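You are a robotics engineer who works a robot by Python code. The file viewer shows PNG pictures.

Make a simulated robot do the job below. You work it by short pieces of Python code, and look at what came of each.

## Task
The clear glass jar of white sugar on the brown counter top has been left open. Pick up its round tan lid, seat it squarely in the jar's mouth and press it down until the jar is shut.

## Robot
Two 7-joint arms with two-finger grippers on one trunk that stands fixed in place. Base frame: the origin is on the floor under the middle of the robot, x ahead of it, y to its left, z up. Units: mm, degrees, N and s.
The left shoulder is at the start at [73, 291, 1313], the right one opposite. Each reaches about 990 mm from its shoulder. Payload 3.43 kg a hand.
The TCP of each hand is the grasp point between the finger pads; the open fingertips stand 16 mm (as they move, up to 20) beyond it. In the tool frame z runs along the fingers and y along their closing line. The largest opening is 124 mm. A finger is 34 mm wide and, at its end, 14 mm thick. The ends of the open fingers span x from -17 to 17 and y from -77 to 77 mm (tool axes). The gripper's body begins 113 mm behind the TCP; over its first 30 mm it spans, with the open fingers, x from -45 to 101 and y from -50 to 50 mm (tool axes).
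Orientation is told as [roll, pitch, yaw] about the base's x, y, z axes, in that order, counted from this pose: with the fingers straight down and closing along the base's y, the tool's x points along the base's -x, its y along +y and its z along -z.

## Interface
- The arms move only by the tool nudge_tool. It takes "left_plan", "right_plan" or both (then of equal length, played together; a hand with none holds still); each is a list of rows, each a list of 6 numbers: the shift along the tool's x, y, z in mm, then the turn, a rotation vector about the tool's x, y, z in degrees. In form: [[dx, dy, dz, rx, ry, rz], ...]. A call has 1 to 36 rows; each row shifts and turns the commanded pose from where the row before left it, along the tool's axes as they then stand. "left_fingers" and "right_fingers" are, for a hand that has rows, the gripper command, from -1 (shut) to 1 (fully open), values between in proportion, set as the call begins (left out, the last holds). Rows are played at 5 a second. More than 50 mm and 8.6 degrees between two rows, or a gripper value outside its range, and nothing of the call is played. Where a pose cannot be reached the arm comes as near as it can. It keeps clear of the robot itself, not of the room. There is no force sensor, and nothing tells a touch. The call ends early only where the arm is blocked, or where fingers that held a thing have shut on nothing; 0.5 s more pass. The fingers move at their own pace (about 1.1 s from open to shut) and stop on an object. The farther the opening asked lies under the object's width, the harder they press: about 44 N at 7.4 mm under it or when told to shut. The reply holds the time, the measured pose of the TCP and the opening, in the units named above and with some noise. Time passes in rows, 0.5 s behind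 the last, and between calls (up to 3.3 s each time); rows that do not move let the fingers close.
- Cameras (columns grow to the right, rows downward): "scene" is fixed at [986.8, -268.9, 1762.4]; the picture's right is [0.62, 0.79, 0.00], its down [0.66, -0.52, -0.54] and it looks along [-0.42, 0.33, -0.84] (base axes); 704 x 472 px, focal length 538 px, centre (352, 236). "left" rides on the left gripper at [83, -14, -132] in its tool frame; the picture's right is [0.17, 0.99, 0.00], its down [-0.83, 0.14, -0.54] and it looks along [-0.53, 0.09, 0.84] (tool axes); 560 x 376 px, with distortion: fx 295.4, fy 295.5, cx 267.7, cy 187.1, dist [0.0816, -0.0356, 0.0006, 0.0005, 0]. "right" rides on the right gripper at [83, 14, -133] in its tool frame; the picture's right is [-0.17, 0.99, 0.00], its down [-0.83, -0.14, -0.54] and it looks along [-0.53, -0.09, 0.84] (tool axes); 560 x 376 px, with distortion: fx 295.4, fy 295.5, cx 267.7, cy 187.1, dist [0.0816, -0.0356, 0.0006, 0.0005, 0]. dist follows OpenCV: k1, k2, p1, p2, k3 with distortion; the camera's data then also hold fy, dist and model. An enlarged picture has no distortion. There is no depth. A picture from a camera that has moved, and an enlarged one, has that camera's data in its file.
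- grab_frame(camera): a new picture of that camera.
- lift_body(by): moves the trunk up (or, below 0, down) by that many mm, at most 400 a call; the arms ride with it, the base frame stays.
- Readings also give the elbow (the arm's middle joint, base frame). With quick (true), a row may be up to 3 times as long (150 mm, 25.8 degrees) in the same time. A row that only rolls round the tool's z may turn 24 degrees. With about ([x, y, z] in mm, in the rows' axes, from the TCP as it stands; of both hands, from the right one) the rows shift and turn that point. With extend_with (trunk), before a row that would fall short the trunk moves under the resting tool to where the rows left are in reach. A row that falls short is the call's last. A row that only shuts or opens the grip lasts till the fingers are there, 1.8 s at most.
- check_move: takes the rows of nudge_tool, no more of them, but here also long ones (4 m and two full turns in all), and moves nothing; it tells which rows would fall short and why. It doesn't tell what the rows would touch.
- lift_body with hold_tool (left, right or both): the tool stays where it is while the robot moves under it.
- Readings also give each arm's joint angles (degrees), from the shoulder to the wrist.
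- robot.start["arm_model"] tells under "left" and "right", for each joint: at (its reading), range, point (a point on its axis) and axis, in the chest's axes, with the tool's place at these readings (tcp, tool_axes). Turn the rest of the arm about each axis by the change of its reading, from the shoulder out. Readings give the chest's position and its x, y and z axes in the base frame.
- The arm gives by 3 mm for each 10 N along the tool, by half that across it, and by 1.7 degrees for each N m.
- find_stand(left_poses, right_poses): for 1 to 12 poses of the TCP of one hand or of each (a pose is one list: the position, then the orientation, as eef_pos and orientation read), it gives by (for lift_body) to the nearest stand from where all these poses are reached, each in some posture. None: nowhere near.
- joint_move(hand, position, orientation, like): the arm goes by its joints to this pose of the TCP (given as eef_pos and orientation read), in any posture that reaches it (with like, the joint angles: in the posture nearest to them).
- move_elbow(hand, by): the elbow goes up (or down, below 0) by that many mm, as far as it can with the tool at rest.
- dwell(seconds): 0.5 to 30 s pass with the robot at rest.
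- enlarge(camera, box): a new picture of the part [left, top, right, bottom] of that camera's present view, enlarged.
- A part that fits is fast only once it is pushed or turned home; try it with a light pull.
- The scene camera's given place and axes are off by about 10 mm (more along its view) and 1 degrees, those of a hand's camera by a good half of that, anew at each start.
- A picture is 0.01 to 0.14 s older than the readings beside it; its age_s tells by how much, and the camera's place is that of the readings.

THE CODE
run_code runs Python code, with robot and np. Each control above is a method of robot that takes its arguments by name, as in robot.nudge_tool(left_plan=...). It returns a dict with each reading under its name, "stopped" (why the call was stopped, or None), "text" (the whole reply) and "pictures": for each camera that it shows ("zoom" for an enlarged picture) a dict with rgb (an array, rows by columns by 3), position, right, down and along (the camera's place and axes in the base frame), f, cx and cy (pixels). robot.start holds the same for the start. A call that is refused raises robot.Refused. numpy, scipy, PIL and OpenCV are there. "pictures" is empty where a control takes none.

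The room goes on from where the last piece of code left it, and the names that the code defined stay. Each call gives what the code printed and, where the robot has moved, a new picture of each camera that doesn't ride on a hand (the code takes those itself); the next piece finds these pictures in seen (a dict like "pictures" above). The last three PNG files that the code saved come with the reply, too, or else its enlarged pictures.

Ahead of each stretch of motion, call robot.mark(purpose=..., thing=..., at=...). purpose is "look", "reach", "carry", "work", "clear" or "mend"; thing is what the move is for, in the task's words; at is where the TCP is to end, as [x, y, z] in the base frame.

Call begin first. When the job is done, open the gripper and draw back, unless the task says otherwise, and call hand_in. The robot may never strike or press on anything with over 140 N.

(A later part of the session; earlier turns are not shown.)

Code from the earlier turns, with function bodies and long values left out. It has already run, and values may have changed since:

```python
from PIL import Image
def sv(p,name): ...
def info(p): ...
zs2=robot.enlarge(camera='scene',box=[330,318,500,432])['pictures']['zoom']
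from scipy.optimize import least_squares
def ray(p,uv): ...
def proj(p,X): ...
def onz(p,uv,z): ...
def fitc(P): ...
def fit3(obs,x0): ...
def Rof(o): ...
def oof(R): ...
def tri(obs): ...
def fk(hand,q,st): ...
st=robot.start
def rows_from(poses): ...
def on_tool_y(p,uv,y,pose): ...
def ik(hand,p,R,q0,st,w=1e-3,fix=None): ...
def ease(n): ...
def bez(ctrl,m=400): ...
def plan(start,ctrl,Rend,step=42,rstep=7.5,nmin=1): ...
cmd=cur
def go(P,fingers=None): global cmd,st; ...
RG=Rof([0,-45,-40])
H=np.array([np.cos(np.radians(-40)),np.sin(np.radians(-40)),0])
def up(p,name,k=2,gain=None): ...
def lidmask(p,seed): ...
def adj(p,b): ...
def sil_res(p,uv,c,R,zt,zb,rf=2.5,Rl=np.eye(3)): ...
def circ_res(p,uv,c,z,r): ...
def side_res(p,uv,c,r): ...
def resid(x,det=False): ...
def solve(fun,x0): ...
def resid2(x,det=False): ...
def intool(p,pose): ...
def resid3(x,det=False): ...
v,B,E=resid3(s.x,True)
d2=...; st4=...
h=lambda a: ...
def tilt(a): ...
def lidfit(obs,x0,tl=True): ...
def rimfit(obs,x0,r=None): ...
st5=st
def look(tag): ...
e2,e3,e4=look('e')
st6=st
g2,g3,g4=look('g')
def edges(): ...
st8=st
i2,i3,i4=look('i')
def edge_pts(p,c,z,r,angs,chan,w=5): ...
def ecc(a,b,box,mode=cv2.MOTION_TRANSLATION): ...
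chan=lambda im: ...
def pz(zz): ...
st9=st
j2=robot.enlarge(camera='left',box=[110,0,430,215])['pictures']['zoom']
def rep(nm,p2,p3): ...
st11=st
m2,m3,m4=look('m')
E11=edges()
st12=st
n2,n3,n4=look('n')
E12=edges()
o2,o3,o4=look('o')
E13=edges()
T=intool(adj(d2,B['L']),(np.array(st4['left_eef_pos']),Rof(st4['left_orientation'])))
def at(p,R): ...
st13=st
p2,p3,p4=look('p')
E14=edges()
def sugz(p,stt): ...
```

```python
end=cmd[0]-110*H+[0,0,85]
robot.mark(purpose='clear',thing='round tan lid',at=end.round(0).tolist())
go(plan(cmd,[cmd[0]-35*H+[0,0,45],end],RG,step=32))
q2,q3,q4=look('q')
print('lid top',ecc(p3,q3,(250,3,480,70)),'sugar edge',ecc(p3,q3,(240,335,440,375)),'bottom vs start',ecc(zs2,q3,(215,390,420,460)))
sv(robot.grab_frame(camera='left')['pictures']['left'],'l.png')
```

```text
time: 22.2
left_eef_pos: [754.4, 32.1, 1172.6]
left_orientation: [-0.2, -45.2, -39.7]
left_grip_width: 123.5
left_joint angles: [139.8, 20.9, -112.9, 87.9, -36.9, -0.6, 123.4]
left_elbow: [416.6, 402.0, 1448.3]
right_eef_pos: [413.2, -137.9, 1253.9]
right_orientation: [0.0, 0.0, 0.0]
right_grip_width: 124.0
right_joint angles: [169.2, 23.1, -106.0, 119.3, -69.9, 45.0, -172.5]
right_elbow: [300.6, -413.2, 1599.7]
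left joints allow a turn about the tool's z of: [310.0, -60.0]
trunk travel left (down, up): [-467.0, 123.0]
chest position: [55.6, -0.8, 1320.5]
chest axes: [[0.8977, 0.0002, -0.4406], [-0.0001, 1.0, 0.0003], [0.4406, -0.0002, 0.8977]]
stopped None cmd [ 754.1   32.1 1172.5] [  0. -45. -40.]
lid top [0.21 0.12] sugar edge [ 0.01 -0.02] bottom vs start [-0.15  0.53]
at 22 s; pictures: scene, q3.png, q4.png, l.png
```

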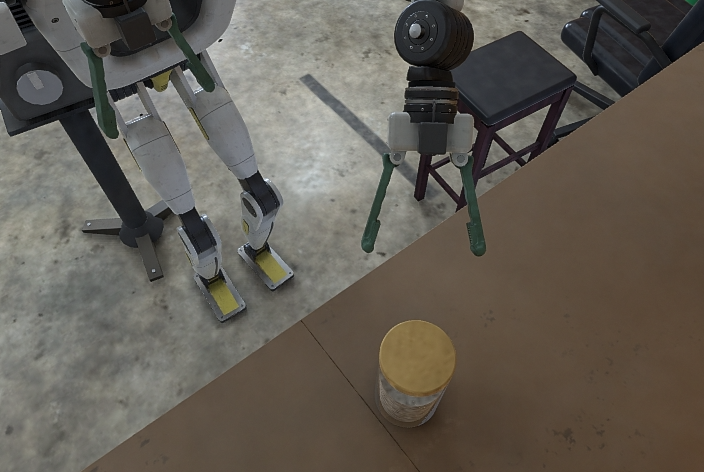

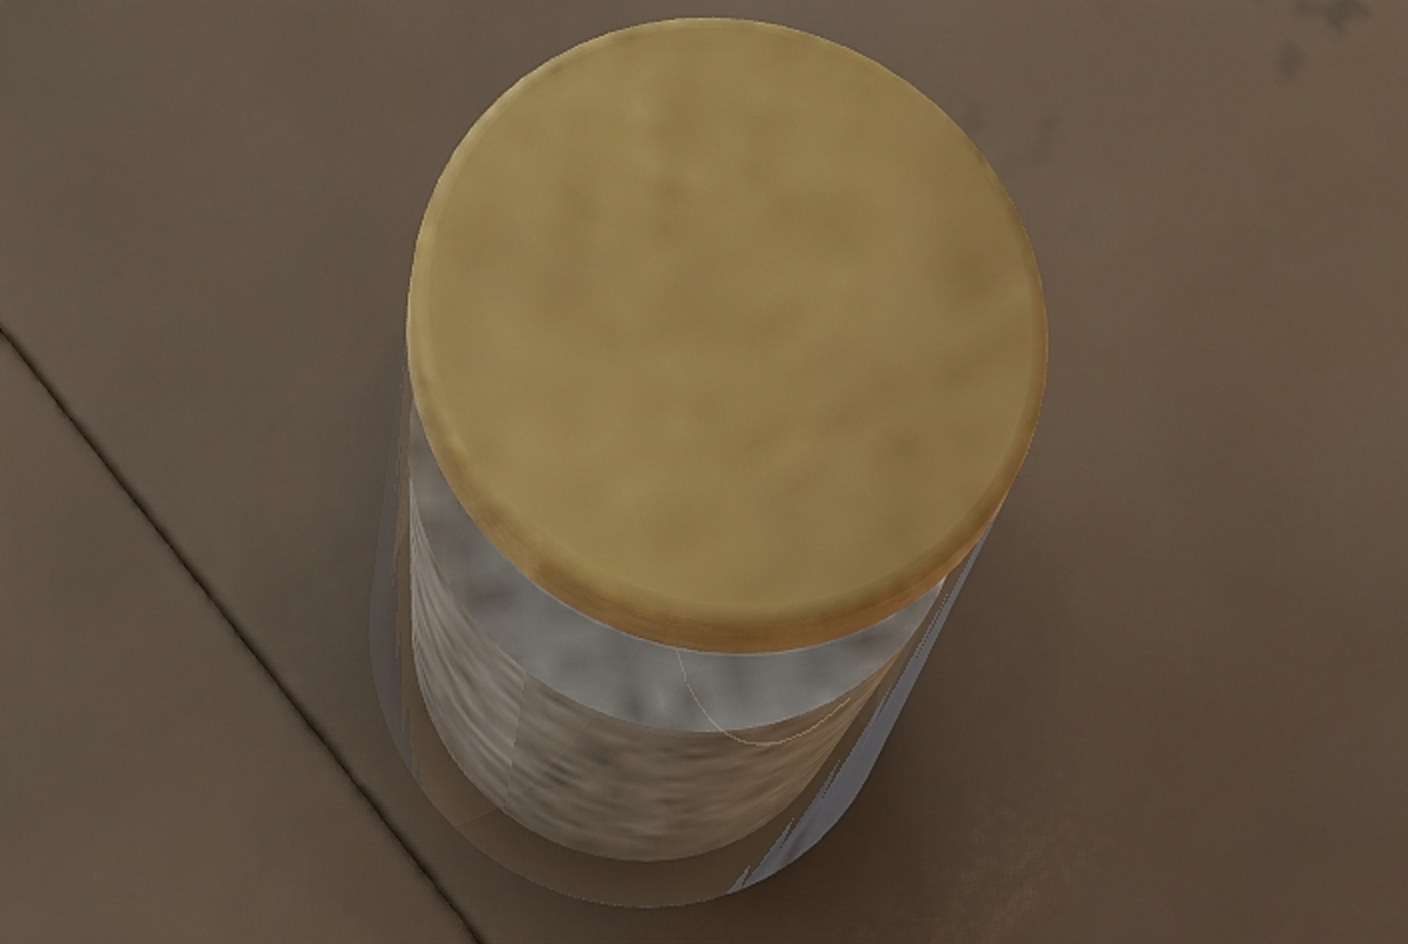

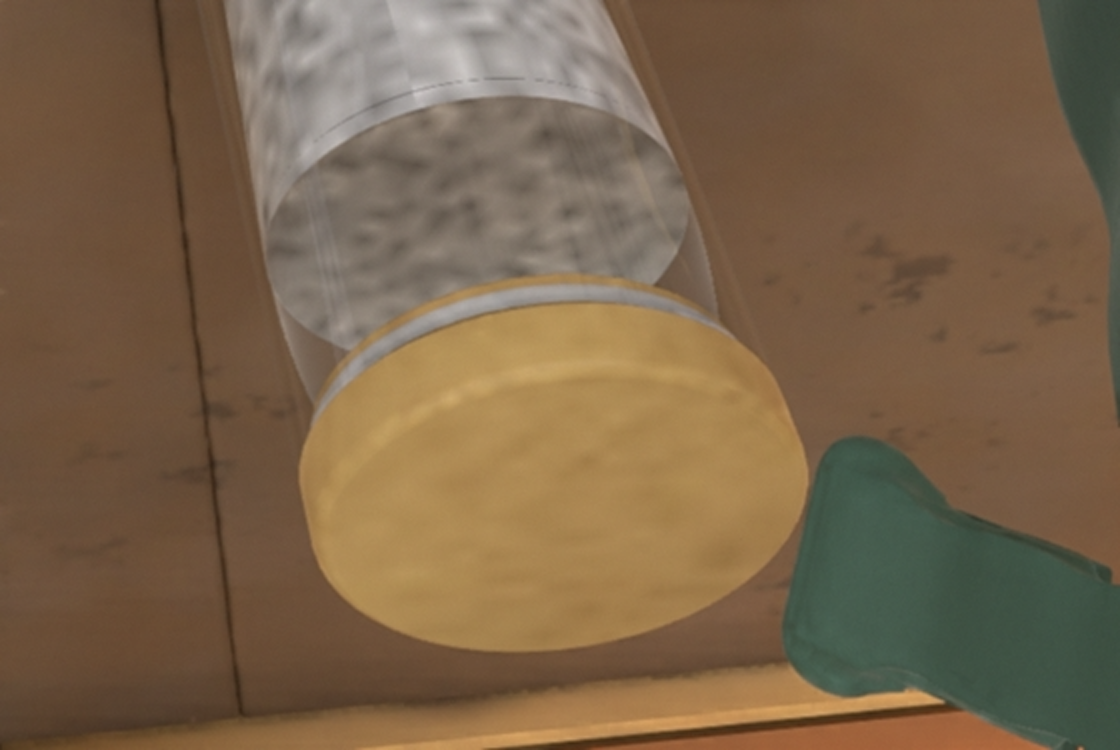

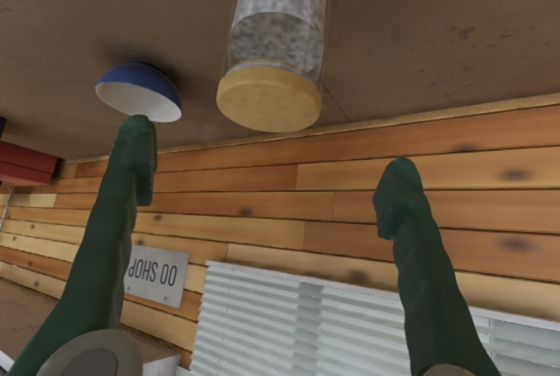

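Request:
hand_in()

```text
Handed in.
```

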